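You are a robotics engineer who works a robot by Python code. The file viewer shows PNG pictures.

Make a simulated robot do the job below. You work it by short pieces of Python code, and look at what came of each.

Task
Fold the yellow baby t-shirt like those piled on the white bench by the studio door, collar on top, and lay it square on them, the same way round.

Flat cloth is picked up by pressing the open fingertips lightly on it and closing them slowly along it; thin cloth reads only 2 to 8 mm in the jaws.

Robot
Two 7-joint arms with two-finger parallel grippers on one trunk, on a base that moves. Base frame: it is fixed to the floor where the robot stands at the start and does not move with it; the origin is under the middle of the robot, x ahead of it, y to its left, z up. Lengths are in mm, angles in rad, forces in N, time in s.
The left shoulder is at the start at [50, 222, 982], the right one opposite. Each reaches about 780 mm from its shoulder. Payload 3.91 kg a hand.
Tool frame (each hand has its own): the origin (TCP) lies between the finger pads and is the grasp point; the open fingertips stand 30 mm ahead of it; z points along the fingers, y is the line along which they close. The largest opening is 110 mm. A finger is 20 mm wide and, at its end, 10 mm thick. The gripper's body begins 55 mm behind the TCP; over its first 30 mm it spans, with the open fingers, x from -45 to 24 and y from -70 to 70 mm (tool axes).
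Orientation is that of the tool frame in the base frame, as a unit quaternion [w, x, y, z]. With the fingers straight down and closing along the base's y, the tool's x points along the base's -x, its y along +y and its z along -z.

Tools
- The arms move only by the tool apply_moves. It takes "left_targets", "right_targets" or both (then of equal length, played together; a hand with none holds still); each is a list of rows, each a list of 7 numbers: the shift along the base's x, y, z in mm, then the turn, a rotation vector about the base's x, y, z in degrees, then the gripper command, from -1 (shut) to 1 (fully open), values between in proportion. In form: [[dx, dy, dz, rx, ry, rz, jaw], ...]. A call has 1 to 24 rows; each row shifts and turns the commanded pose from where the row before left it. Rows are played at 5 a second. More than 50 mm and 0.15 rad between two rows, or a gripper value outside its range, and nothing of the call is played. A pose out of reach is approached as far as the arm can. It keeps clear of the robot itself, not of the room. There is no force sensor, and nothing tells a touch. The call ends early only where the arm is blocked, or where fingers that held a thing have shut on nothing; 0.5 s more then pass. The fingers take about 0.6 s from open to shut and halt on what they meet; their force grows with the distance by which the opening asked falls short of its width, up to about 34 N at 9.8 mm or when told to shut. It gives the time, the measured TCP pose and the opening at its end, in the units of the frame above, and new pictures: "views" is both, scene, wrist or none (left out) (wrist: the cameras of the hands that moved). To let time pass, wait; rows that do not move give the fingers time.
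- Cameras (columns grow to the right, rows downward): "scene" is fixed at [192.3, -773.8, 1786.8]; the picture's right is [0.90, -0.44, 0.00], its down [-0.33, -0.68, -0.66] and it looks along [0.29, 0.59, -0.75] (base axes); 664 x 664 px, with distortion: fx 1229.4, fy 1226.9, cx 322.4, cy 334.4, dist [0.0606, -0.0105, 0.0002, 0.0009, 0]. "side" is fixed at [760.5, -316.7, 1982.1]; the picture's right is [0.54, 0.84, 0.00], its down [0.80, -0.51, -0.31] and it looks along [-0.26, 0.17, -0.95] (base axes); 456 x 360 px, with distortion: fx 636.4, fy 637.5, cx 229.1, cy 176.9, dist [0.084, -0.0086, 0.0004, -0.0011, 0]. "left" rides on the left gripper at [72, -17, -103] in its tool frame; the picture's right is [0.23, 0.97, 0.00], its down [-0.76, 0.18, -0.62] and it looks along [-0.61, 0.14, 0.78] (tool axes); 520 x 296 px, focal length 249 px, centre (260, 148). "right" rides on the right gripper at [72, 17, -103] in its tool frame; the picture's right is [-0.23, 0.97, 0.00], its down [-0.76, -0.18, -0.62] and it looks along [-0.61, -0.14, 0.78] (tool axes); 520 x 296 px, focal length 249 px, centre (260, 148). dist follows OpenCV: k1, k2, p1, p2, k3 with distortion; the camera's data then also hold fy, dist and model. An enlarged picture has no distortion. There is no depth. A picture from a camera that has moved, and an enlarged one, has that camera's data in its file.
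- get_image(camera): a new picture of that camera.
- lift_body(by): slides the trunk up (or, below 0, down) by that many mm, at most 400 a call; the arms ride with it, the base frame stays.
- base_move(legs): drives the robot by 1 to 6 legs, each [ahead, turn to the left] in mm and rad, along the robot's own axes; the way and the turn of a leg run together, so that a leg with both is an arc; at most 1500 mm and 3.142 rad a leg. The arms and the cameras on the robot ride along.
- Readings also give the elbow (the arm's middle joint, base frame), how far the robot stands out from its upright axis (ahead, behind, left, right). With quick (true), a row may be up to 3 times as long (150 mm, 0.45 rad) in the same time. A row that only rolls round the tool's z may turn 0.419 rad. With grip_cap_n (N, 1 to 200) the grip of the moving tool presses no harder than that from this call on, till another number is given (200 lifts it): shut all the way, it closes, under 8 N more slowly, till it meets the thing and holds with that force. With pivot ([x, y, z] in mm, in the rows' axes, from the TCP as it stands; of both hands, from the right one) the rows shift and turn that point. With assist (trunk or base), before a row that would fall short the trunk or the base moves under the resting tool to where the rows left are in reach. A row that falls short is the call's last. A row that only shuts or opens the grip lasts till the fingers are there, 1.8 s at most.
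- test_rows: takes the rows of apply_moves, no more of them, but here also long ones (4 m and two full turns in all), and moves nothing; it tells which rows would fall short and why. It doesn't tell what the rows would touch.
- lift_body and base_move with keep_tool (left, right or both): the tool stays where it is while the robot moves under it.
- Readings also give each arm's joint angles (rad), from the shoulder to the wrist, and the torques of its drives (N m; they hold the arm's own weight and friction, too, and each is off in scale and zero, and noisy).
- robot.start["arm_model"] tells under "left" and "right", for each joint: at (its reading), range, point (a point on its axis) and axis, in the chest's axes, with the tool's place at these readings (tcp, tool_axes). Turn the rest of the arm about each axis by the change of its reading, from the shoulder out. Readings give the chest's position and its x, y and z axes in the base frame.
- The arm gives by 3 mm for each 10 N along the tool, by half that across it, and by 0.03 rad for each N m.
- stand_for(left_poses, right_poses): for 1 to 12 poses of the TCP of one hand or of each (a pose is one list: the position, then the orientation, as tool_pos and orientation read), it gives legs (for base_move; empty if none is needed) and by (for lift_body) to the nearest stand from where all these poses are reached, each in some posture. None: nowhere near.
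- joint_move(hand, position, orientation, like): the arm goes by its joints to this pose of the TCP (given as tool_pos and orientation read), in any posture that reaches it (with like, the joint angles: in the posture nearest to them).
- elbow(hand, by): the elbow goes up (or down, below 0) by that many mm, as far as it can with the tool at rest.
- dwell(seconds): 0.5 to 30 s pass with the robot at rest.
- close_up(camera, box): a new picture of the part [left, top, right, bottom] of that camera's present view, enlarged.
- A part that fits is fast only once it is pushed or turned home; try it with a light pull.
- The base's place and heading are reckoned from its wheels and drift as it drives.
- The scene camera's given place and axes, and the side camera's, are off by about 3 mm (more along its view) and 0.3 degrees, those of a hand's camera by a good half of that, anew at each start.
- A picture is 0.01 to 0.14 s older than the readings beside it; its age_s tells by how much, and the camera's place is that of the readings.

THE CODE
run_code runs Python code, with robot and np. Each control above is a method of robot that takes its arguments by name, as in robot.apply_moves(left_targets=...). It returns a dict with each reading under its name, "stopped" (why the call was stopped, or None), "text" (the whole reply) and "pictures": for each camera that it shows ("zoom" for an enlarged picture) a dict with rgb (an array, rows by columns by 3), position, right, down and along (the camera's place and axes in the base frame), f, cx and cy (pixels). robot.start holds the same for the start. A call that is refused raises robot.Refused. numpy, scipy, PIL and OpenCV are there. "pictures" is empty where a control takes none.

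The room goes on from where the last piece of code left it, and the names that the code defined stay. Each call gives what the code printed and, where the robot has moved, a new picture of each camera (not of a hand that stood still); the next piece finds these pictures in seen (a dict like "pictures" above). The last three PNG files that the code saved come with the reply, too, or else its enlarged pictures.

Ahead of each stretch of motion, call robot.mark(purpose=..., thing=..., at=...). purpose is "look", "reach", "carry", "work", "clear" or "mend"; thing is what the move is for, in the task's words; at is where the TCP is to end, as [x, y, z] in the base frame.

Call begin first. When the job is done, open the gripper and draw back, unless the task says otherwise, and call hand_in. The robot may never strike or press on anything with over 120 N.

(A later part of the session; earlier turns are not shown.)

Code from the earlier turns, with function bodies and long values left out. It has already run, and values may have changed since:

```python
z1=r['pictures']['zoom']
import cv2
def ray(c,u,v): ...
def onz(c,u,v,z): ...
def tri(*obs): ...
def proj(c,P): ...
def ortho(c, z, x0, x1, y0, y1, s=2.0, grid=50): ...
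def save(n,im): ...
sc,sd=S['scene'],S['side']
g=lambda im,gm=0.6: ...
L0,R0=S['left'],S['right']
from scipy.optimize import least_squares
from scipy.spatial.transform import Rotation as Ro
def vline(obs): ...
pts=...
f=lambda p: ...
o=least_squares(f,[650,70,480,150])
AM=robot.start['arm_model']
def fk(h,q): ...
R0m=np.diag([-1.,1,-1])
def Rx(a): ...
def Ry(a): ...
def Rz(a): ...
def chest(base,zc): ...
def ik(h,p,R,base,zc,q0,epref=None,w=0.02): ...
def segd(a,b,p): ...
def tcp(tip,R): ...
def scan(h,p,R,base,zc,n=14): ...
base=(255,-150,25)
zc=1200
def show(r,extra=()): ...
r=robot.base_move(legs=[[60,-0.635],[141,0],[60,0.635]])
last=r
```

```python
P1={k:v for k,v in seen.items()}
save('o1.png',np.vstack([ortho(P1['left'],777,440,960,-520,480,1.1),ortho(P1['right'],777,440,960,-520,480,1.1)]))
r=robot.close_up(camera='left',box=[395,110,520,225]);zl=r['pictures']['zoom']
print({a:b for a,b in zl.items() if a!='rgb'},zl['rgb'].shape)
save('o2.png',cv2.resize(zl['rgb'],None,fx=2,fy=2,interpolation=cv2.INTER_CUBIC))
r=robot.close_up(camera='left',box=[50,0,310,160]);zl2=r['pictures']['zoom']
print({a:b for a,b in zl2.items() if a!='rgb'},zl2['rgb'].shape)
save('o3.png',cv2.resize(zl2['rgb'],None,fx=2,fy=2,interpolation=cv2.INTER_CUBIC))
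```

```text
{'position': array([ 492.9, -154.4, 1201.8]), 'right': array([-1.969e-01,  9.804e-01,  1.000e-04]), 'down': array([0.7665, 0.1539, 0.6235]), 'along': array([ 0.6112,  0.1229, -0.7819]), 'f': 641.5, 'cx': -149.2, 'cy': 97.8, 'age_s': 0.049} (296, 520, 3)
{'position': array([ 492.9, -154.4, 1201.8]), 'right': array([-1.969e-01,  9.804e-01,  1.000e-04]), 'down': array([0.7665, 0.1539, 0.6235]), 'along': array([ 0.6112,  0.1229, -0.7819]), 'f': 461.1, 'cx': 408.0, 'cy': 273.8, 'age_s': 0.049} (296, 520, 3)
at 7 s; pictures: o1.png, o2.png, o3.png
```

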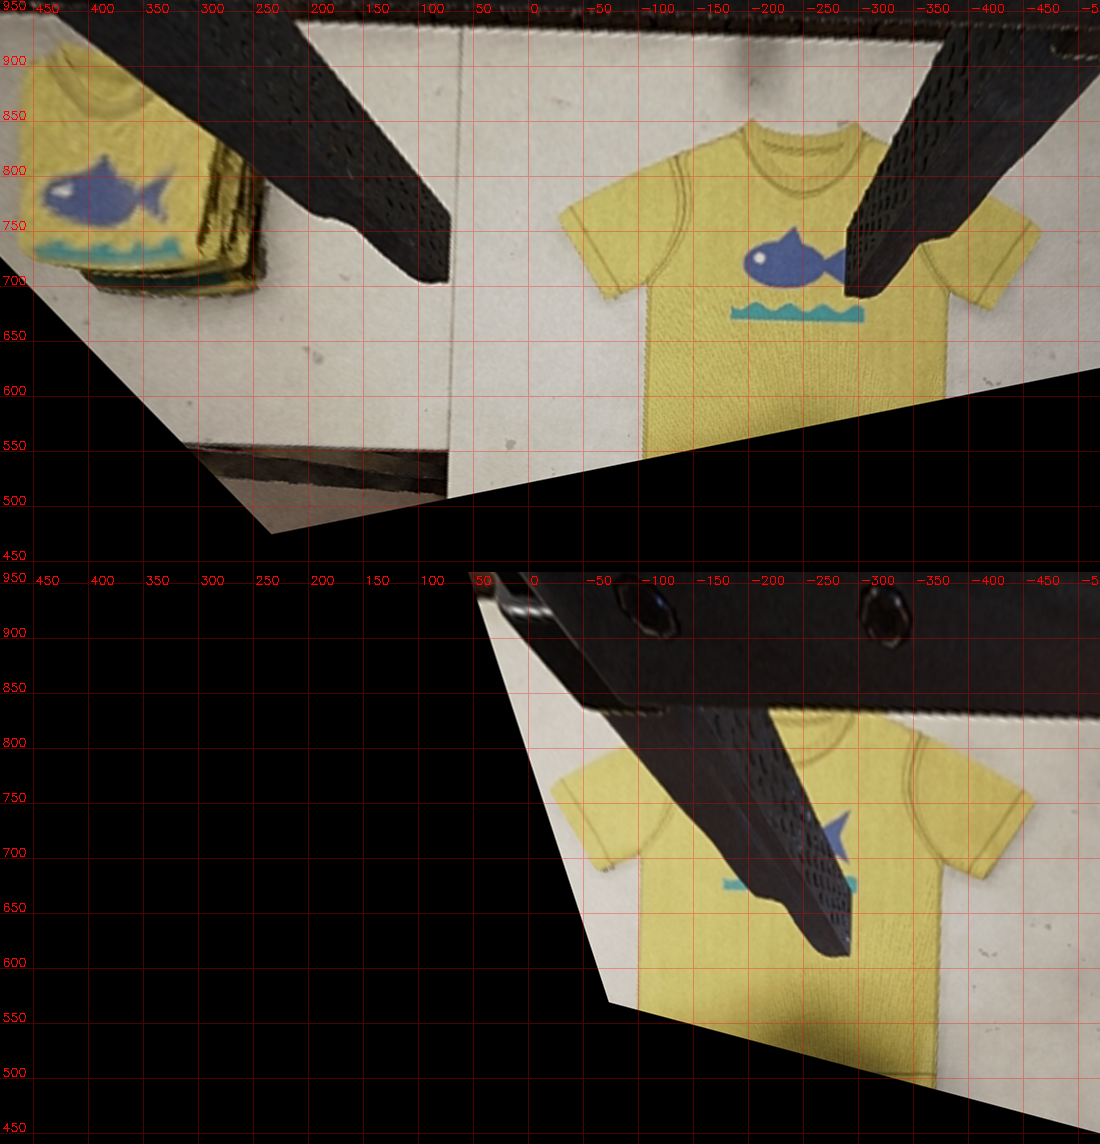

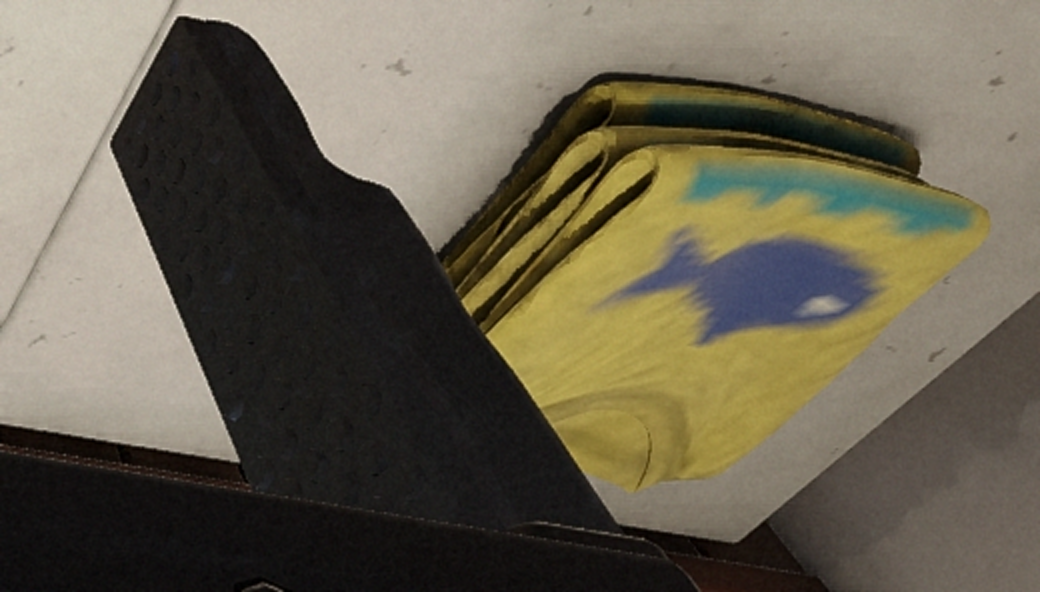

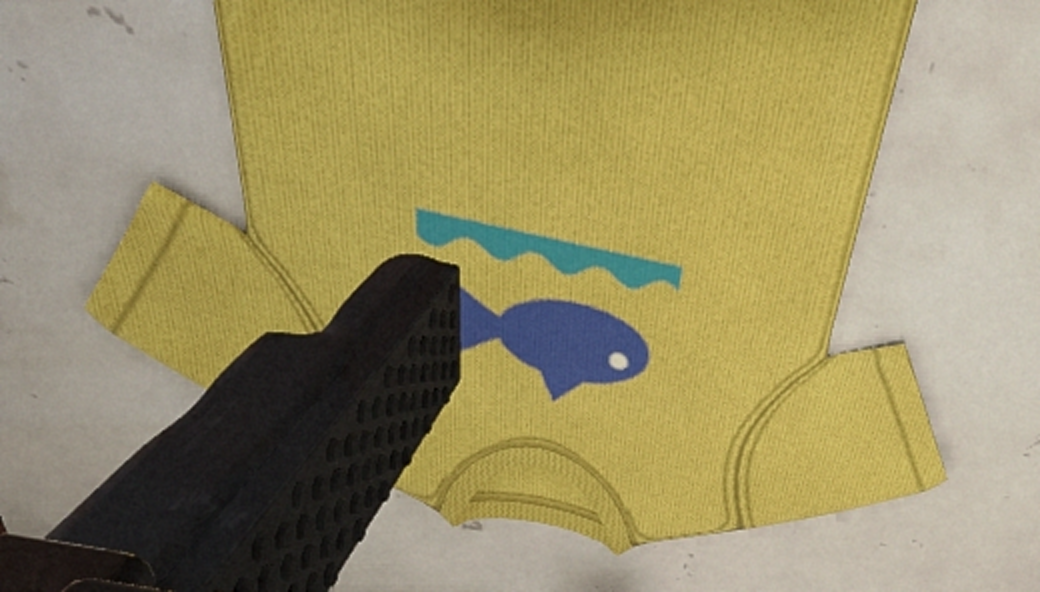

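```python
print('pile eye',tri((z1,210,244),(zl,411,152.5)),'fin',tri((z1,325,273),(zl,351.5,172.5)),'collar L',tri((z1,480,157),(zl,318.5,245)),'collar low',tri((z1,417,232),(zl,308,204)))
print('bench corner',tri((z1,463,15),(zl,369,271)),'mark',tri((sc,298,221),(zl,199,34)))
from scipy.spatial.transform import Slerp
def q2R(q): return Ro.from_quat([q[1],q[2],q[3],q[0]]).as_matrix()
def R2q(R): q=Ro.from_matrix(R).as_quat();return [q[3],q[0],q[1],q[2]]
CMD={}
def sync(r,hands=('left','right')):
    for h in hands: CMD[h]=[np.array(r[h+'_tool_pos'],float),q2R(r[h+'_orientation']),CMD[h][2] if h in CMD else r[h+'_grip_width']]
sync(last)
def jaw(w): return float(np.clip(w/55-1,-1,1))
def build(segs,step=45,ang=0.14):
    """segs: list of (dict hand->(pos,R,width), n or None); returns rows per hand and the end state"""
    hands=sorted({h for s,_ in segs for h in s});cur={h:list(CMD[h]) for h in hands};rows={h:[] for h in hands};poses={h:[] for h in hands}
    for s,n in segs:
        tg={}
        for h in hands:
            t=list(s.get(h,cur[h]));tg[h]=[np.array(t[0],float) if t[0] is not None else cur[h][0],t[1] if t[1] is not None else cur[h][1],t[2] if t[2] is not None else cur[h][2]]
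        need=max(max(np.linalg.norm(tg[h][0]-cur[h][0])/step,Ro.from_matrix(tg[h][1]@cur[h][1].T).magnitude()/ang) for h in hands)
        n=max(int(np.ceil(need-1e-9)),n or 1)
        for h in hands:
            d=(tg[h][0]-cur[h][0])/n;rv=Ro.from_matrix(tg[h][1]@cur[h][1].T).as_rotvec()/n
            for i in range(n):
                w=cur[h][2]+(tg[h][2]-cur[h][2])*(i+1)/n
                rows[h].append([*map(float,d),*map(float,np.degrees(rv)),jaw(w)])
                poses[h].append((cur[h][0]+d*(i+1),Ro.from_rotvec(rv*(i+1)).as_matrix()@cur[h][1]))
            cur[h]=tg[h]
    return rows,cur,poses
def pegclear(poses):
    # hand as boxes in tool axes; peg as a rod from x=813 to the wall (any y)
    boxes=[((-10,10),(-40,40),(-55,30)),((-47,26),(-72,72),(-110,-55)),((-55,55),(-60,60),(-245,-110)),((40,92),(-40,40),(-130,-80))]
    rod=np.array([[x,-133,1055] for x in range(820,980,10)],float);m=1e9
    for p,R in poses:
        L=(rod-p)@R
        for b in boxes:
            b=np.array(b);m=min(m,np.linalg.norm(np.maximum(0,np.maximum(b[:,0]-L,L-b[:,1])),axis=1).min()-14)
    return round(m)
def test(segs,**k):
    rows,cur,poses=build(segs,**k)
    print('rows',len(next(iter(rows.values()))),'peg',{h:pegclear(poses[h]) for h in poses})
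    print(robot.test_rows(**{h+'_targets':rows[h] for h in rows})['text'])
def go(segs,views='none',step=45,ang=0.14,**k):
    global last
    rows,cur,poses=build(segs,step,ang)
    kw={h+'_targets':rows[h] for h in rows}
    if views!='none':kw['views']=views
    r=robot.apply_moves(**kw,**k);last=r
    for h in cur: CMD[h]=cur[h]
    print('t',r['time'],'stopped',r['stopped'])
    for h in cur:
        print(' ',h,r[h+'_tool_pos'],'err',(np.array(r[h+'_tool_pos'])-cur[h][0]).round(1),'rot',np.degrees(Ro.from_matrix(q2R(r[h+'_orientation'])@cur[h][1].T).as_rotvec()).round(1),'w',r[h+'_grip_width'],'elbow',r[h+'_elbow'],'tq',r[h+'_joint torques'])
    if r['stopped']: print(r['text'])
    return r
YAW=Rz(-0.8)
RF=YAW@Ry(-30)@R0m; RN=YAW@R0m
def tipat(x,y,zlow,R,w=0):
    # TCP so that the tip centre is at x,y and the lowest tip corner at zlow
    drop=10*abs(R[2,0])+(w/2+10)*abs(R[2,1])
    return np.array([x,y,zlow+drop])-30*R[:,2]
segs=[({'left':((690,-158,935),YAW@Ry(-20)@R0m,70),'right':((508,-270,915),RN,70)},6),
      ({'left':(tipat(795,-168,830,RF),RF,40),'right':(tipat(516,-172,830,RN),RN,40)},4),
      ({'left':(tipat(806,-168,795,RF),RF,40),'right':(tipat(516,-164,795,RN),RN,40)},2)]
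test(segs)
```

```text
pile eye (array([712.5, 277.9, 884.4]), [0.3, 0.3]) fin (array([746.1, 259.9, 874.7]), [3.1, 3.1]) collar L (array([845.1, 320.7, 852.1]), [2.0, 2.0]) collar low (array([805.8, 291.5, 846.9]), [2.0, 2.0])
bench corner (array([914.5, 455.9, 809.5]), [1.0, 1.0]) mark (array([ 525. ,  -84.7, 1086.7]), [24.7, 24.7])
rows 12 peg {'left': 62, 'right': 234}
right hand would fall short: row 8, 9, 10, 11, 12 (row 8: joint 1, 2 at its end (1 is at the shoulder); short by 21.0 mm and 0.0 rad; another posture of the arm reaches the last pose; with assist the robot looks for a place from which the rows are in reach)
at 7 s; pictures: scene, side
```

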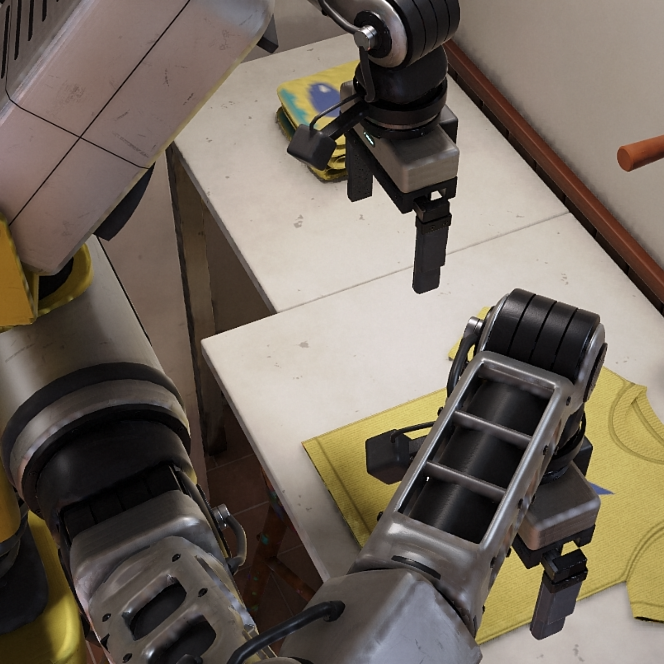

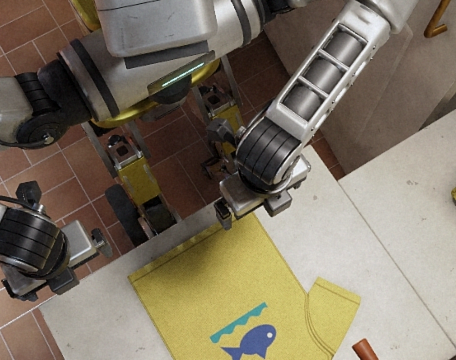

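```python
def basenow(r):
    A=np.array(r['chest axes']);c=r['chest position'];return (c[0],c[1],np.degrees(np.arctan2(A[1,0],A[0,0]))),c[2]
B,ZC=basenow(last);print(B,ZC)
def scan2(h,p,R,base,zc,sws=(30,60,90,120)):
    c,Rc=chest(base,zc);sh=c+Rc@np.array([50,222 if h=='left' else -222,0]);wr=p-190*R[:,2]
    ax=(wr-sh)/np.linalg.norm(wr-sh);dn=np.array([0,0,-1.]);dn-=ax*(ax@dn);dn/=np.linalg.norm(dn);ou=np.cross(ax,dn)*(1 if h=='left' else -1)
    for sw in sws:
        e=(sh+wr)/2+200*(np.cos(np.radians(sw))*dn+np.sin(np.radians(sw))*ou);sol=[]
        for j5,j6 in((-1.5,1.4),(1.5,-1.4)):
            for j7 in(-2,0,2):
                q,err,P=ik(h,p,R,base,zc,np.array([1.2,.4,-np.radians(sw),1.5,j5,j6,j7]),e,0.01)
                ed=P[3]-(sh+wr)/2;s=np.degrees(np.arctan2(ed@ou,ed@dn))
                if err<1 and not any(np.abs(q-s0).max()<.1 for s0 in sol):
                    sol.append(q);print('  ',sw,round(s),q.round(2),'elbow',P[3].round())
    print('   dist %.0f'%np.linalg.norm(wr-sh))
for nm,h,tip,R,b in [('pinch1','right',(516,-164,777),RN,B),('end1','right',(516,-50,785),Rx(-25)@RN,B),
   ('half camera out','right',(675,-155,780),Rx(25)@Rz(90)@R0m,B),
   ('hang','right',(840,300,1000),Ry(-35)@Rx(25)@Rz(90)@R0m,(B[0],B[1],40)),
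   ('pinch1','left',(806,-168,780),RF,B),('half','left',(675,-55,780),Rx(-15)@Rz(-90)@R0m,B)]:
    print(nm,h);scan2(h,tcp(tip,R),R,b,ZC)
```

```text
(225.4, -127.3, np.float64(1.753580178747198)) 1102.0
pinch1 right
   30 49 [ 0.73  0.37 -1.16  2.14 -2.25  1.98 -1.63] elbow [ 480. -432.  895.]
   30 49 [ 0.73  0.37 -1.16  2.14  0.89 -1.98  1.51] elbow [ 480. -431.  895.]
   60 60 [ 0.89  0.42 -1.31  2.14 -2.13  1.84 -1.53] elbow [ 506. -445.  930.]
   60 60 [ 0.89  0.42 -1.32  2.14  1.01 -1.84  1.61] elbow [ 506. -444.  930.]
   90 90 [ 1.39  0.43 -1.79  2.14 -1.88  1.42 -1.34] elbow [ 559. -445. 1047.]
   90 90 [ 1.39  0.43 -1.79  2.14  1.27 -1.42  1.8 ] elbow [ 559. -445. 1046.]
   120 120 [ 1.82  0.24 -2.2   2.14 -1.67  0.96 -1.24] elbow [ 571. -394. 1163.]
   120 120 [ 1.82  0.24 -2.2   2.14  1.47 -0.96  1.9 ] elbow [ 571. -394. 1163.]
   dist 315
end1 right
   30 75 [ 1.2  -0.26 -1.64  1.42 -1.86  1.98 -1.39] elbow [ 542. -244.  999.]
   30 75 [ 1.2  -0.26 -1.64  1.42  1.28 -1.98  1.75] elbow [ 542. -244.  998.]
   60 75 [ 1.2  -0.26 -1.64  1.42 -1.86  1.98 -1.39] elbow [ 542. -244.  999.]
   60 75 [ 1.2  -0.26 -1.64  1.42  1.28 -1.98  1.75] elbow [ 542. -244.  998.]
   90 90 [ 1.37 -0.28 -1.79  1.42 -1.65  1.81 -1.35] elbow [ 553. -238. 1042.]
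   90 90 [ 1.37 -0.28 -1.79  1.42  1.49 -1.81  1.79] elbow [ 553. -237. 1042.]
   120 114 [ 1.63 -0.37 -2.03  1.42 -1.34  1.54 -1.37] elbow [ 549. -215. 1110.]
   120 114 [ 1.63 -0.37 -2.03  1.42  1.8  -1.54  1.77] elbow [ 549. -215. 1110.]
   dist 470
half camera out right
   30 30 [ 0.59  0.26 -0.57  1.67 -2.24  1.72  2.35] elbow [ 460. -407.  870.]
   30 30 [ 0.59  0.26 -0.57  1.67  0.9  -1.72 -0.79] elbow [ 460. -407.  870.]
   60 60 [ 0.89  0.52 -1.05  1.67 -1.9   1.38  2.54] elbow [ 500. -474.  941.]
   60 60 [ 0.89  0.52 -1.05  1.67  1.24 -1.38 -0.6 ] elbow [ 500. -474.  941.]
   90 90 [ 1.33  0.61 -1.65  1.67 -1.57  0.99  2.61] elbow [ 535. -493. 1039.]
   90 90 [ 1.33  0.61 -1.65  1.67  1.57 -0.99 -0.54] elbow [ 535. -493. 1039.]
   120 120 [ 1.74  0.47 -2.22  1.67 -1.14  0.61  2.49] elbow [ 557. -460. 1136.]
   120 120 [ 1.74  0.47 -2.22  1.67  2.   -0.61 -0.65] elbow [ 557. -460. 1136.]
   dist 423
hang right
   30 34 [ 1.44 -0.12 -0.61  0.57 -2.83  1.25  2.57] elbow [ 601.  -40. 1081.]
   30 30 [ 1.43 -0.14 -0.54  0.57  0.25 -1.26 -0.59] elbow [ 598.  -38. 1079.]
   60 60 [ 1.54 -0.04 -1.04  0.57 -2.44  1.19  2.69] elbow [ 616.  -53. 1102.]
   60 60 [ 1.54 -0.04 -1.04  0.57  0.71 -1.19 -0.45] elbow [ 616.  -53. 1102.]
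   90 90 [ 1.67  0.   -1.54  0.57 -1.98  1.07  2.79] elbow [ 621.  -60. 1133.]
   90 90 [ 1.67  0.   -1.54  0.57  1.17 -1.07 -0.35] elbow [ 621.  -60. 1133.]
   120 120 [ 1.81 -0.03 -2.04  0.57 -1.49  0.92  2.82] elbow [ 612.  -58. 1164.]
   120 120 [ 1.81 -0.03 -2.04  0.57  1.66 -0.92 -0.32] elbow [ 612.  -58. 1164.]
   dist 573
pinch1 left
   30 42 [ 0.94 -0.11 -1.01  1.11 -2.83  1.42 -2.23] elbow [513.  54. 937.]
   30 30 [ 0.85 -0.18 -0.84  1.11  0.14 -1.44  0.8 ] elbow [497.  36. 920.]
   60 60 [ 1.08 -0.04 -1.27  1.11 -2.6   1.35 -2.08] elbow [534.  73. 968.]
   60 60 [ 1.08 -0.04 -1.27  1.11  0.54 -1.35  1.06] elbow [534.  73. 968.]
   90 90 [ 1.35 -0.02 -1.71  1.11 -2.22  1.16 -1.86] elbow [ 559.   79. 1035.]
   90 90 [ 1.35 -0.02 -1.71  1.11  0.92 -1.16  1.28] elbow [ 559.   79. 1035.]
   120 120 [ 1.61 -0.12 -2.14  1.11 -1.85  0.91 -1.72] elbow [ 564.   54. 1101.]
   120 120 [ 1.61 -0.12 -2.14  1.11  1.29 -0.91  1.42] elbow [ 564.   54. 1101.]
   dist 519
half left
   30 30 [ 0.65  0.21 -0.6   1.63 -2.35  1.87  2.3 ] elbow [458. 154. 879.]
   30 30 [ 0.65  0.21 -0.6   1.63  0.79 -1.87 -0.84] elbow [458. 155. 879.]
   60 60 [ 0.94  0.47 -1.07  1.63 -1.97  1.55  2.52] elbow [492. 221. 949.]
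   60 60 [ 0.94  0.47 -1.07  1.63  1.17 -1.55 -0.62] elbow [492. 221. 949.]
   90 90 [ 1.36  0.55 -1.65  1.63 -1.63  1.17  2.61] elbow [ 523.  242. 1046.]
   90 90 [ 1.36  0.55 -1.65  1.63  1.51 -1.17 -0.53] elbow [ 523.  242. 1046.]
   120 120 [ 1.76  0.41 -2.2   1.63 -1.23  0.79  2.54] elbow [ 541.  210. 1142.]
   120 120 [ 1.76  0.41 -2.2   1.63  1.91 -0.79 -0.6 ] elbow [ 541.  210. 1142.]
   dist 431
at 7 s; pictures: none, as the robot has not moved
```

```python
def basenow(r):
    A=np.array(r['chest axes']);c=r['chest position'];return (c[0],c[1],float(np.degrees(np.arctan2(A[0,1],A[0,0])))),c[2]
B,ZC=basenow(last)
pr=tipat(516,-165,835,RN)
q1,err,P=ik('right',pr,RN,B,ZC,np.array([1.39,.43,-1.79,2.14,-1.88,1.42,-1.34]),(559,-445,1110),0.01);print(q1.round(2),err)
q0=np.array(last['right_joint angles']);c,Rc=chest(B,ZC)
for s in np.linspace(0,1,7):
    t,Rt,P=fk('right',q0+(q1-q0)*s);print((Rc@t+c).round(),(Rc@Rt[:,2]).round(2),(Rc@P[3]+c).round())
segs=[({'left':((690,-158,935),YAW@Ry(-20)@R0m,70)},6),
      ({'left':(tipat(795,-168,830,RF),RF,40)},4),
      ({'left':(tipat(806,-168,800,RF),RF,40)},2)]
rows,_,poses=build(segs);t=robot.test_rows(left_targets=rows['left'])['text'];print(t)
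assert t.startswith('every')
robot.mark(purpose='reach',thing='yellow baby t-shirt, left shoulder',at=tipat(806,-168,776,RF).round().tolist())
go(segs)
print(last['left_joint angles'])
```

```text
[ 1.62  0.36 -1.78  2.15 -1.65  1.38 -1.36] 0.0005483554985502775
[ 494. -428. 1071.] [-0.  0. -1.] [ 257. -591. 1279.]
[ 506. -449. 1031.] [ 0.05  0.23 -0.97] [ 245. -634. 1192.]
[ 527. -418.  982.] [ 0.04  0.42 -0.91] [ 278. -649. 1107.]
[ 545. -346.  945.] [-0.05  0.51 -0.86] [ 347. -634. 1048.]
[ 545. -258.  922.] [-0.14  0.46 -0.87] [ 430. -591. 1030.]
[ 527. -190.  898.] [-0.15  0.28 -0.95] [ 505. -526. 1055.]
[ 516. -165.  865.] [-0. -0. -1.] [ 551. -446. 1111.]
every row is in reach
t 10.3 stopped None
  left [790.9, -166.6, 831.1] err [-0.1  1.2  0.1] rot [-0.2  0.3  0.2] w 40.0 elbow [577.0, 58.0, 1134.0] tq [9.9, 1.61, 2.74, -2.06, -0.18, -0.18, 0.04]
[1.717, -0.033, -2.192, 1.239, -1.789, 0.906, -1.656]
at 10 s; pictures: scene, left, side
```

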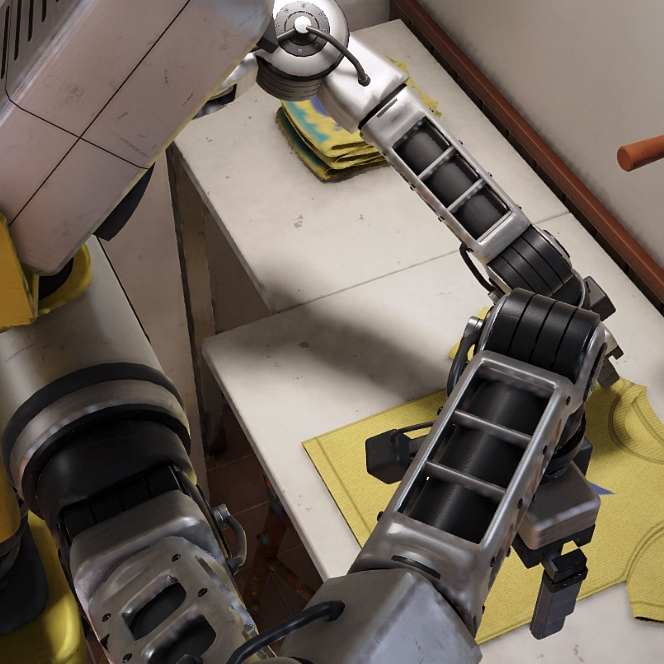

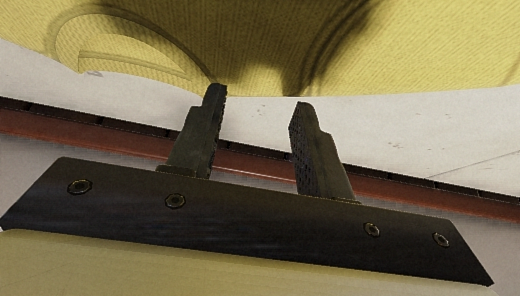

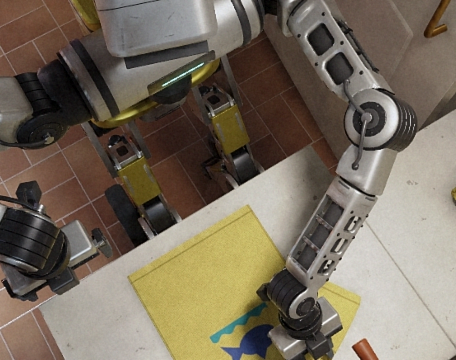

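```python
PL=seen['left']
robot.mark(purpose='reach',thing='yellow baby t-shirt, hem',at=tipat(516,-164,776,RN).round().tolist())
r=robot.joint_move(hand='right',position=pr.tolist(),orientation=[float(x) for x in R2q(RN)],like=[float(x) for x in q1]);show(r);last=r
CMD['right']=[pr,RN,110]
go([({'right':(tipat(516,-164,802,RN),RN,40)},3)],views='both')
PR=last['pictures']['right']
save('o1.png',np.hstack([ortho(PL,778,740,900,-300,-60,3,grid=20),ortho(PR,778,460,620,-300,-60,3,grid=20)]))
```

```text
Traceback (most recent call last):
  File "code13", line 3, in <module>
    r=robot.joint_move(hand='right',position=pr.tolist(),orientation=[float(x) for x in R2q(RN)],like=[float(x) for x in q1]);show(r);last=r
Refused: it found no way there; nothing moved
at 10 s; pictures: scene, side
```

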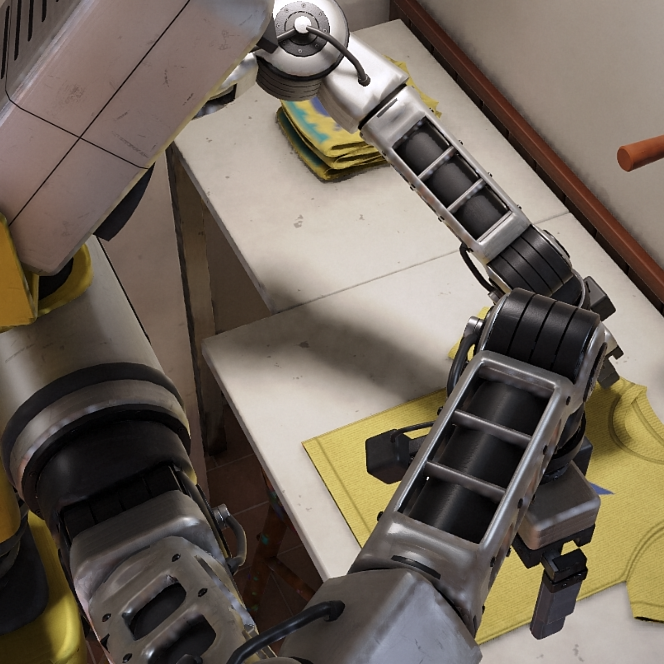

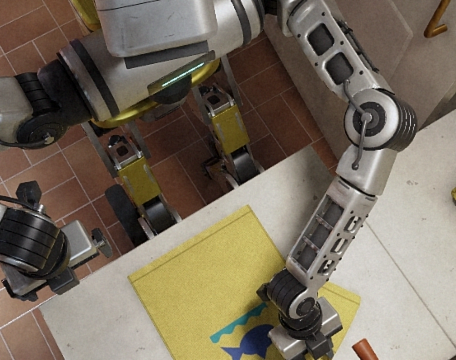

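```python
pr=np.array([525.,-300,905])
q1,err,P=ik('right',pr,RN,B,ZC,np.array([1.39,.43,-1.79,2.14,-1.88,1.42,-1.34]),(480,-600,1110),0.01);print(q1.round(2),err,P[3].round())
for s in np.linspace(0,1,7):
    t,Rt,P=fk('right',q0+(q1-q0)*s);print((Rc@t+c).round(),(Rc@Rt[:,2]).round(2),(Rc@P[3]+c).round())
r=robot.joint_move(hand='right',position=pr.tolist(),orientation=[float(x) for x in R2q(RN)],like=[float(x) for x in q1]);show(r);last=r
CMD['right']=[pr,RN,110]
segs=[({'right':(tipat(516,-180,830,RN),RN,50)},4),({'right':(tipat(516,-164,802,RN),RN,40)},2)]
test(segs)
```

```text
[ 1.62  0.92 -1.65  2.36 -1.58  1.52 -1.72] 0.0006922834896691247 [ 459. -581. 1109.]
[ 494. -428. 1071.] [-0.  0. -1.] [ 257. -591. 1279.]
[ 493. -455. 1039.] [ 0.04  0.13 -0.99] [ 236. -624. 1217.]
[ 498. -448.  999.] [ 0.03  0.25 -0.97] [ 246. -644. 1153.]
[ 510. -413.  964.] [-0.    0.32 -0.95] [ 284. -649. 1102.]
[ 519. -365.  938.] [-0.05  0.31 -0.95] [ 341. -639. 1075.]
[ 523. -322.  920.] [-0.06  0.2  -0.98] [ 404. -616. 1078.]
[ 525. -300.  905.] [-0. -0. -1.] [ 459. -581. 1109.]
stopped None
time 13.8
left_tool_pos [790.9, -166.6, 831.2]
left_orientation [0.256, 0.005, 0.967, -0.003]
left_grip_width 40.0
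left_elbow [577.0, 59.0, 1134.0]
left_joint angles [1.714, -0.031, -2.189, 1.239, -1.794, 0.908, -1.655]
left_joint torques [9.21, 0.96, 3.16, -2.22, -0.2, -0.03, -0.04]
right_tool_pos [525.4, -300.2, 904.9]
right_orientation [-0.002, 0.008, 1.0, 0.001]
right_grip_width 110.0
right_elbow [458.0, -581.0, 1104.0]
right_joint angles [1.581, 0.918, -1.614, 2.353, -1.588, 1.539, -1.723]
right_joint torques [9.01, -0.21, 5.64, 0.04, 0.1, -0.02, -0.03]
robot x, y, heading [224.7, -123.2, -0.028]
chest position [225.5, -127.3, 1102.7]
stands out [590.0, 290.0, 290.0, 510.0]
rows 6 peg {'right': 233}
every row is in reach
at 14 s; pictures: scene, right, side
```

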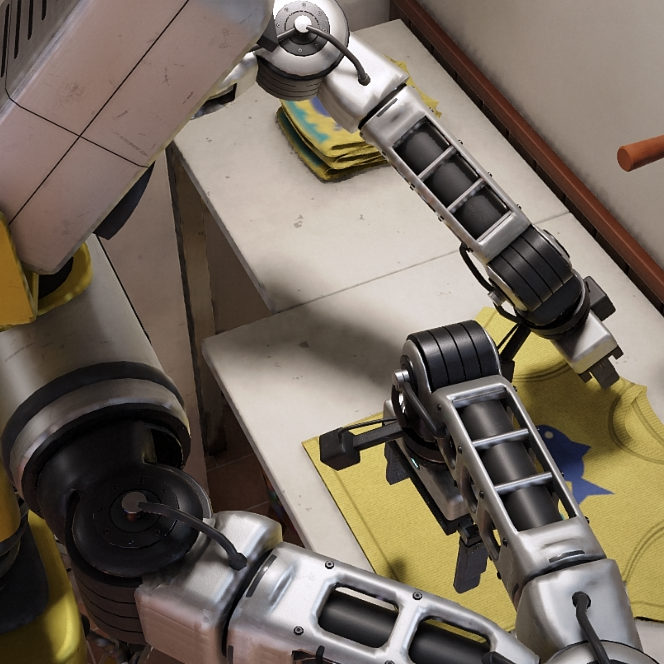

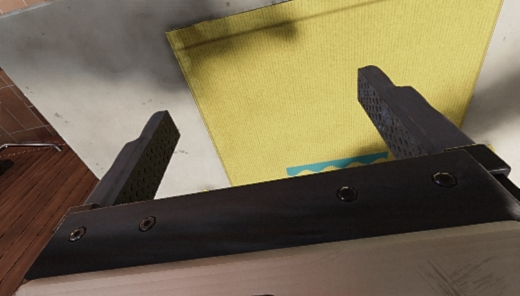

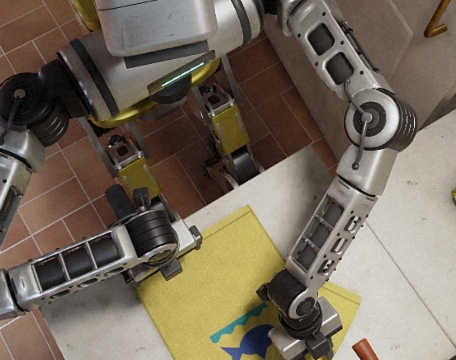

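```python
PR0=seen['right']
go(segs,views='both')
PR=last['pictures']['right']
save('o1.png',np.hstack([ortho(PL,778,740,900,-300,-60,3,grid=20),ortho(PR,778,460,620,-300,-60,3,grid=20)]))
save('o2.png',ortho(PR0,778,460,720,-420,-60,2.5,grid=20))
```

```text
t 15.4 stopped None
  right [516.2, -163.5, 832.4] err [0.2 0.5 0.4] rot [ 0.1 -0.2 -0.1] w 39.8 elbow [547.0, -448.1, 1061.0] tq [10.94, -0.36, 5.81, 1.43, -0.05, -0.18, 0.0]
at 15 s; pictures: scene, right, side, o1.png, o2.png
```

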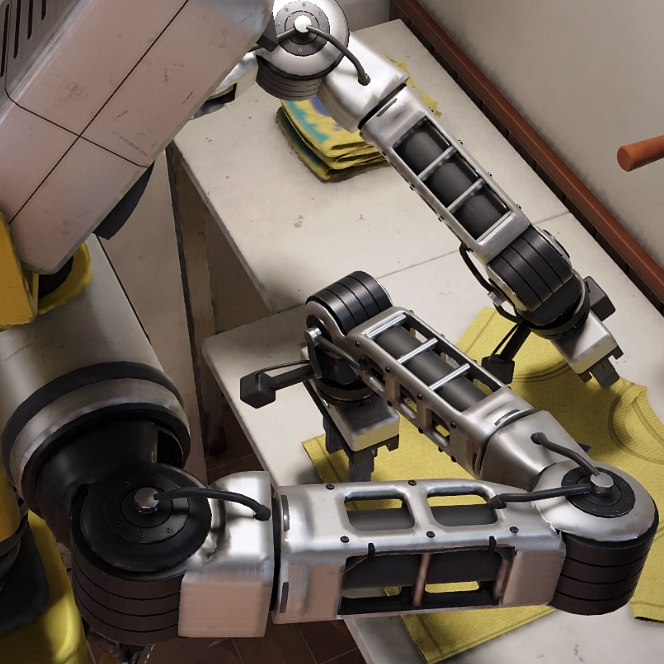

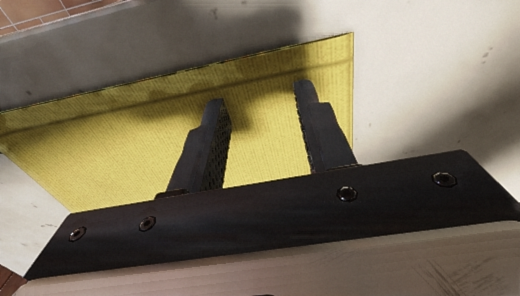

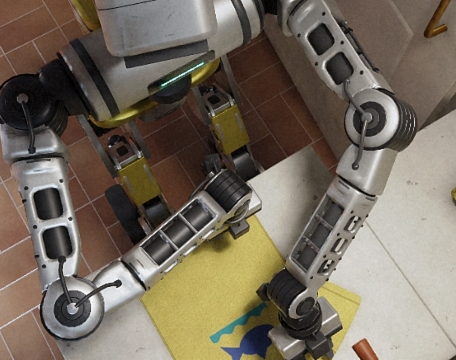

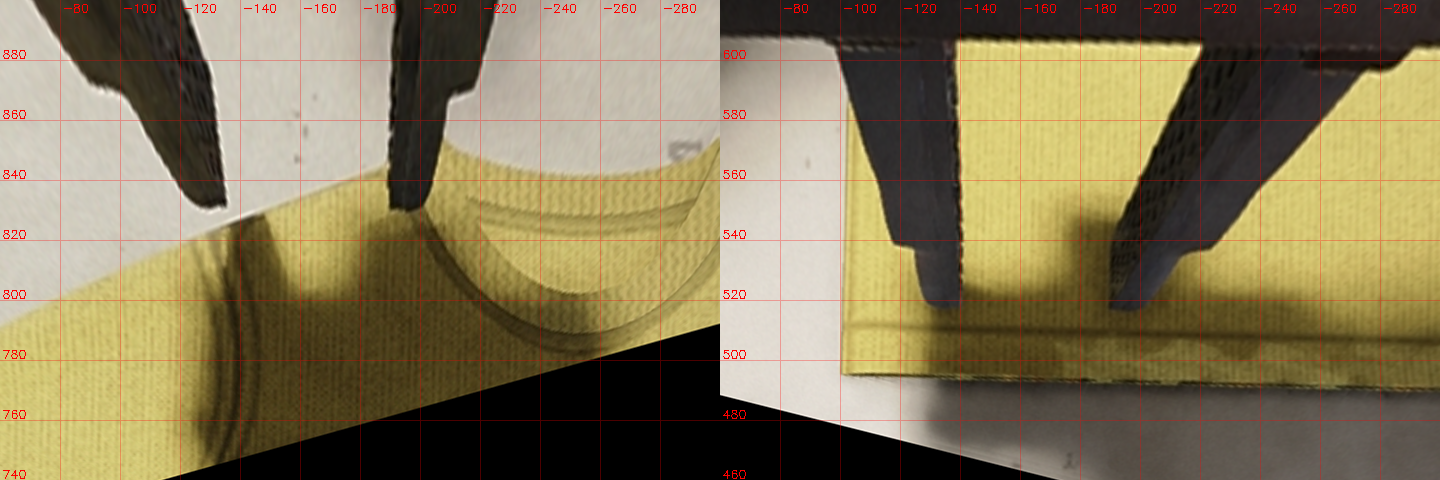

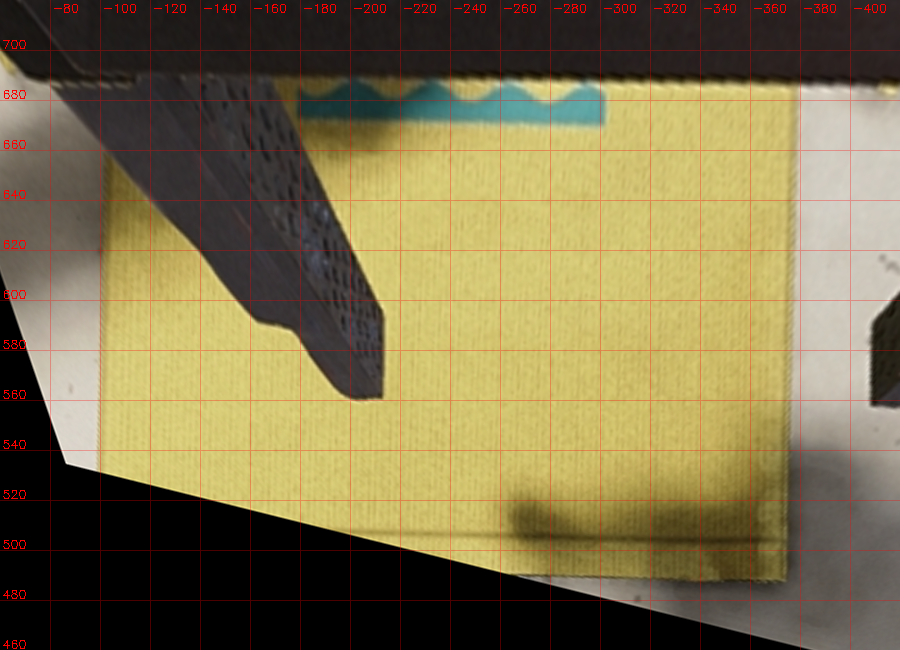

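```python
YAW=Rz(-1.5);RF=YAW@Ry(-30)@R0m; RN=YAW@R0m
def both(z,zr=None,w=40): return {'left':(tipat(806,-172,z,RF),RF,w),'right':(tipat(512,-163,z if zr is None else zr,RN),RN,w)}
go([(both(786),2),(both(781),2)])
go([(both(777),2)],views='wrist')
```

```text
t 16.5 stopped None
  left [791.1, -171.0, 813.4] err [0.1 0.6 1.4] rot [ 0.1  0.1 -0. ] w 40.0 elbow [577.0, 52.0, 1121.0] tq [9.12, 0.48, 2.58, -2.09, -0.17, -0.08, -0.01]
  right [512.2, -163.1, 812.8] err [ 0.2 -0.1  1.8] rot [ 0.1 -0.3  0.1] w 39.8 elbow [546.0, -446.0, 1049.0] tq [9.79, -0.96, 4.4, 0.57, -0.09, -0.19, -0.04]
t 17.1 stopped None
  left [790.9, -171.0, 812.9] err [-0.1  0.6  4.9] rot [ 0.  -0.3 -0. ] w 40.0 elbow [577.0, 51.0, 1120.0] tq [6.65, 0.38, 1.16, -0.85, 0.18, -0.25, 0.01]
  right [512.0, -163.0, 812.5] err [0.  0.  5.5] rot [ 0.1 -0.5  0.1] w 39.8 elbow [546.0, -446.0, 1049.0] tq [7.86, -1.33, 2.66, 0.36, -0.04, -0.54, -0.03]
at 17 s; pictures: scene, right, left, side
```

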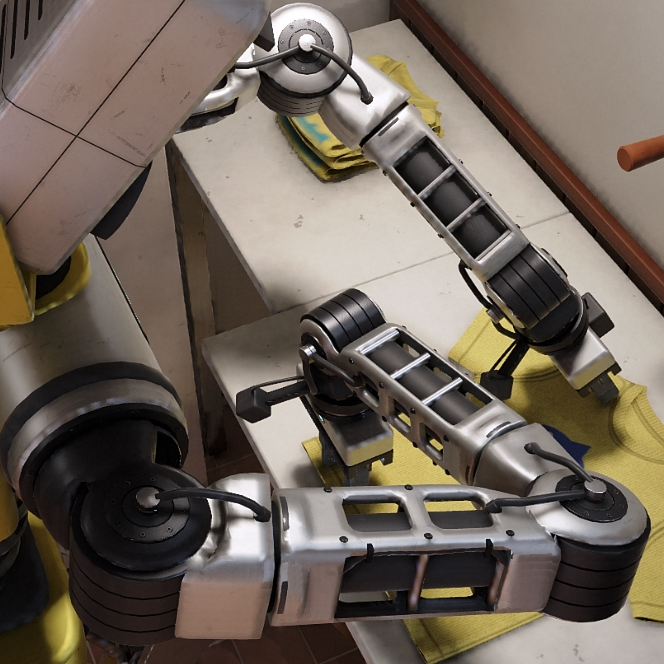

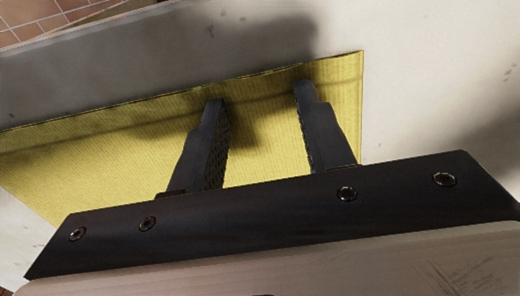

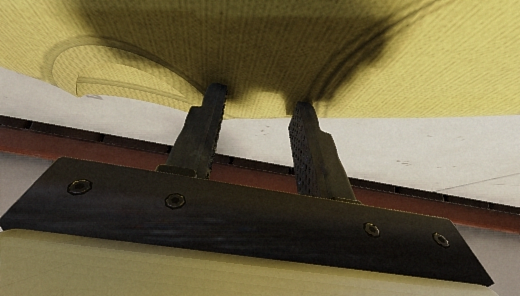

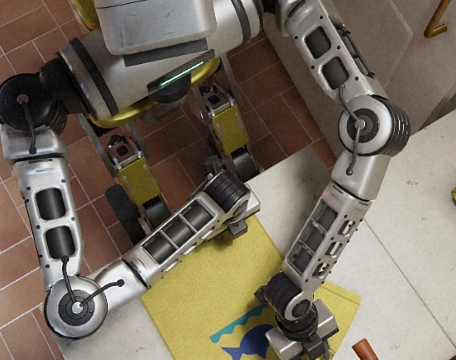

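```python
ZT=782.4
go([(both(779.5),1),(both(779.5,w=12),7),(both(779.5,w=0),1),({},2)],views='wrist')
def zoom(cam,box,n=None,k=2):
    r=robot.close_up(camera=cam,box=box);z=r['pictures']['zoom']
    if n: save(n,cv2.resize(z['rgb'],None,fx=k,fy=k,interpolation=cv2.INTER_CUBIC))
    return z
a=zoom('right',[160,30,380,155]);b=zoom('left',[150,30,370,155])
save('o1.png',cv2.resize(np.vstack([g(a['rgb'],.7),g(b['rgb'],.7)]),None,fx=2,fy=2,interpolation=cv2.INTER_CUBIC))
```

```text
t 34.8 stopped None
  left [790.5, -171.2, 813.2] err [-0.5  0.4  2.7] rot [-0.1 -0.3  0.1] w 4.2 elbow [577.0, 52.0, 1121.0] tq [8.04, 0.69, 2.42, -1.74, 0.03, -0.11, 0.0]
  right [512.5, -162.5, 812.7] err [0.5 0.5 3.2] rot [ 0.2 -0.2  0.4] w 4.8 elbow [546.0, -446.0, 1049.0] tq [9.15, -0.26, 3.27, 0.89, 0.14, 0.06, -0.01]
at 35 s; pictures: scene, right, left, side, o1.png
```

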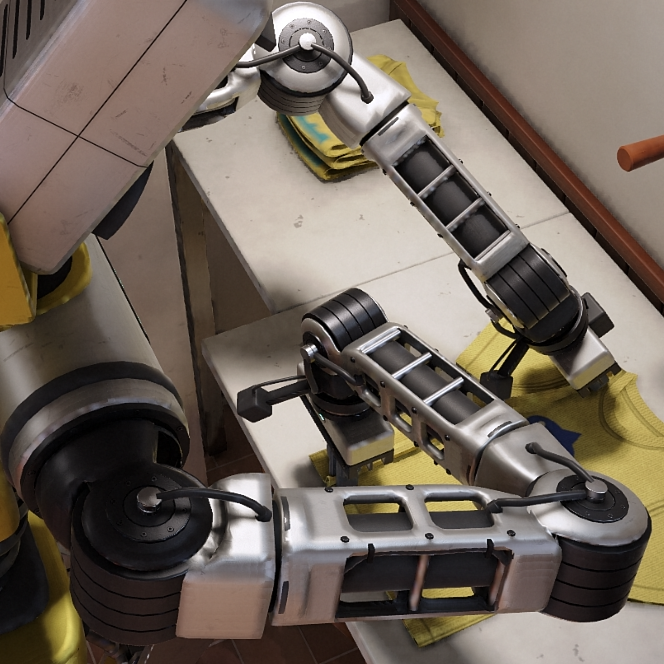

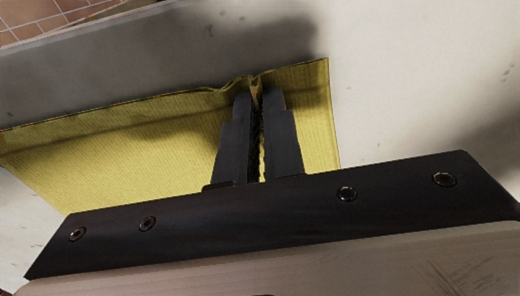

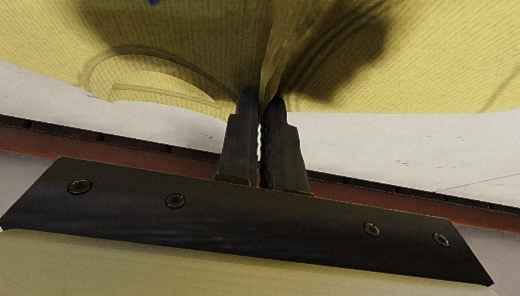

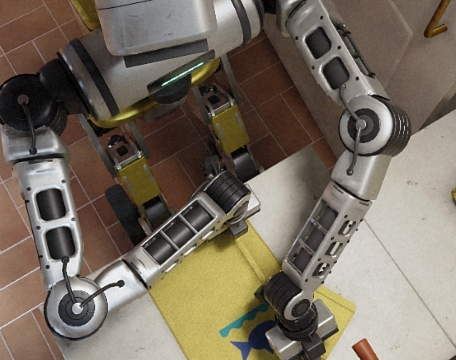

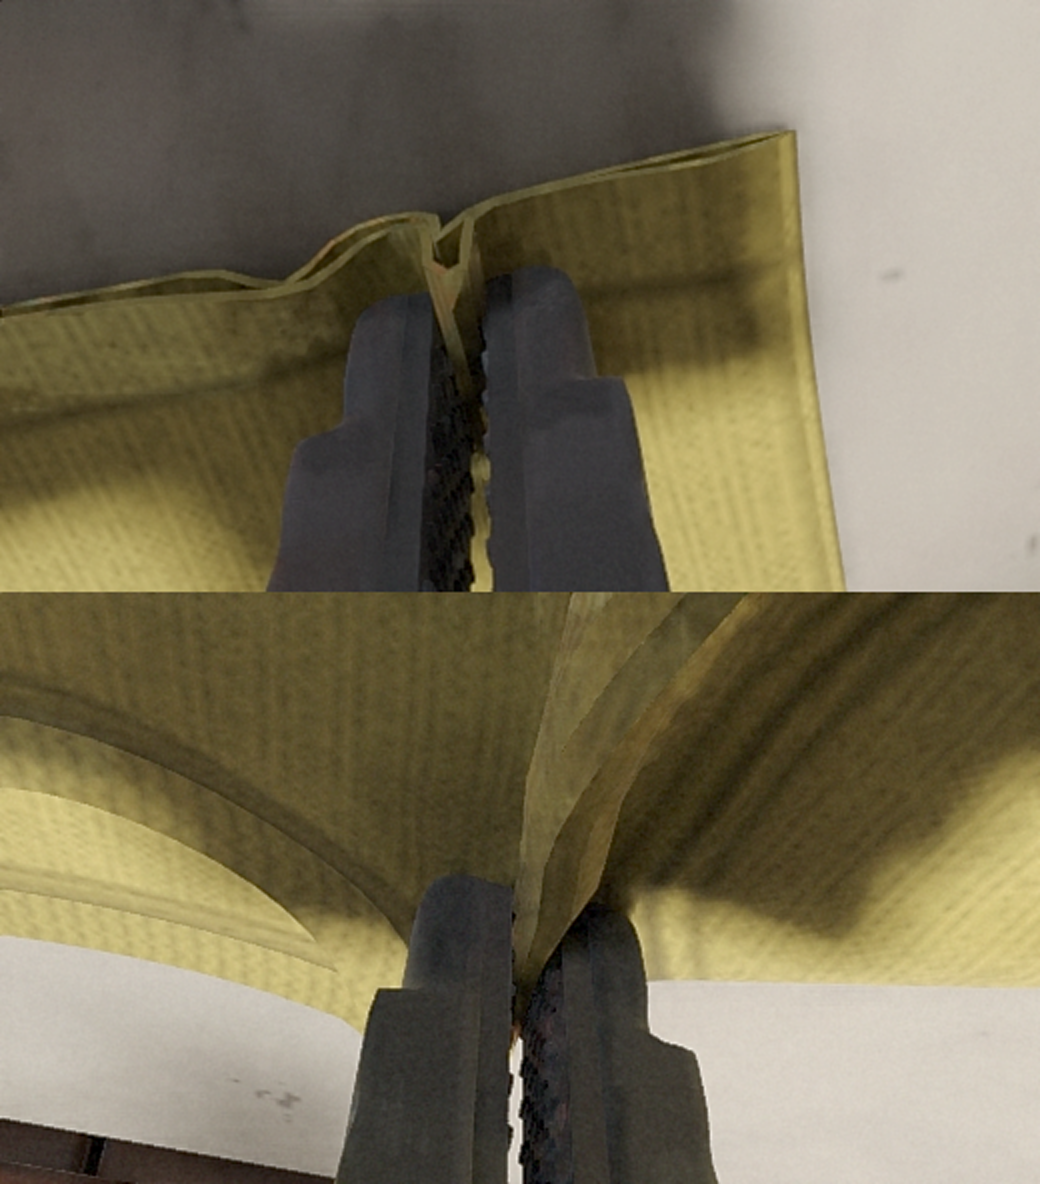

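```python
def line(y,z,roll=0,w=None,st=0,dx=0):
    # y: at the hem hand; the line keeps the shirt's yaw
    A=YAW@Rx(roll)@YAW.T
    ww=w if w else 5
    return {'left':(tipat(806+st+dx,y-9,z,A@RF,ww),A@RF,w),'right':(tipat(512-st+dx,y,z,A@RN,ww),A@RN,w)}
segs=[(line(-168,ZT+15),2),(line(-185,ZT+70,st=1),3),(line(-205,ZT+130,st=1.5),3)]
test(segs+[(line(-150,ZT+95,-10),3),(line(-68,ZT+8,-25),4)])
robot.mark(purpose='work',thing='left side of the t-shirt, fold under',at=line(-68,ZT+8,-25)['right'][0].round().tolist())
go(segs,views='both')
```

```text
rows 15 peg {'left': 18, 'right': 238}
every row is in reach
t 36.9 stopped None
  left [792.0, -213.4, 943.8] err [-0.5  0.2  0.4] rot [-0.1 -0.1  0.1] w 4.2 elbow [564.0, 35.0, 1180.0] tq [9.43, 1.79, 3.26, -3.08, -0.3, -0.14, -0.12]
  right [511.3, -205.5, 942.6] err [ 0.8 -0.5  0.2] rot [ 0.1 -0.1  0.4] w 4.5 elbow [530.0, -494.0, 1121.0] tq [10.74, -0.91, 5.44, -0.68, 0.22, -0.02, 0.01]
at 38 s; pictures: scene, right, left, side
```

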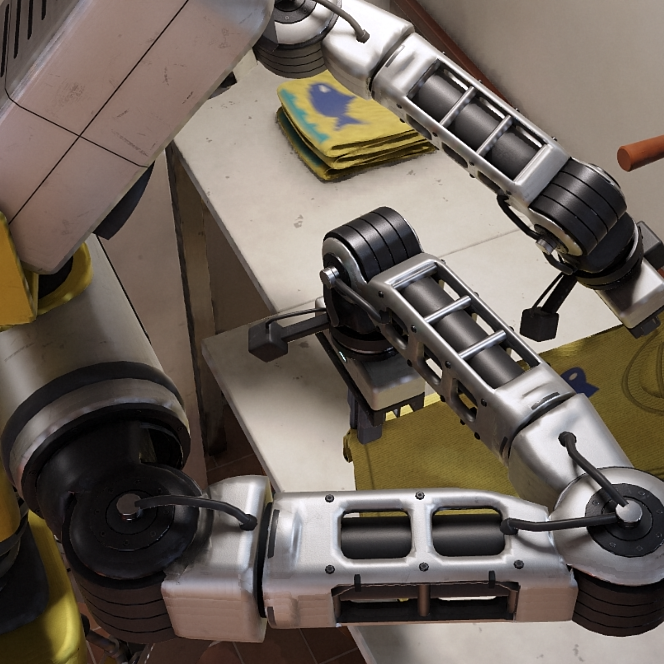

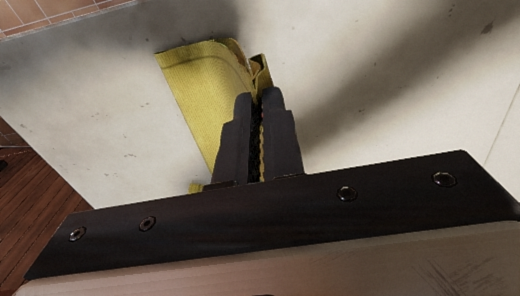

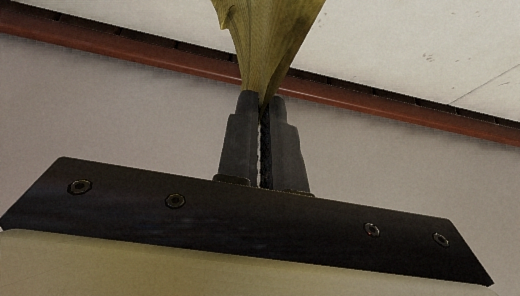

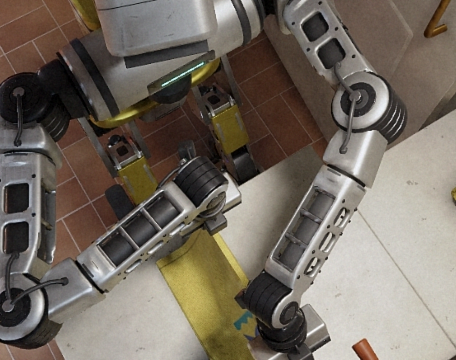

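```python
a=zoom('right',[190,20,330,110]);b=zoom('left',[170,0,370,115]);c=zoom('side',[150,200,350,360]);d=zoom('scene',[320,380,460,520])
save('o1.png',cv2.resize(np.vstack([g(a['rgb'],.7),g(b['rgb'],.7)]),None,fx=2,fy=2,interpolation=cv2.INTER_CUBIC))
save('o2.png',cv2.resize(g(c['rgb'],.7),None,fx=2,fy=2,interpolation=cv2.INTER_CUBIC))
save('o3.png',g(d['rgb'],.6))
```

```text
at 38 s; pictures: o1.png, o2.png, o3.png
```

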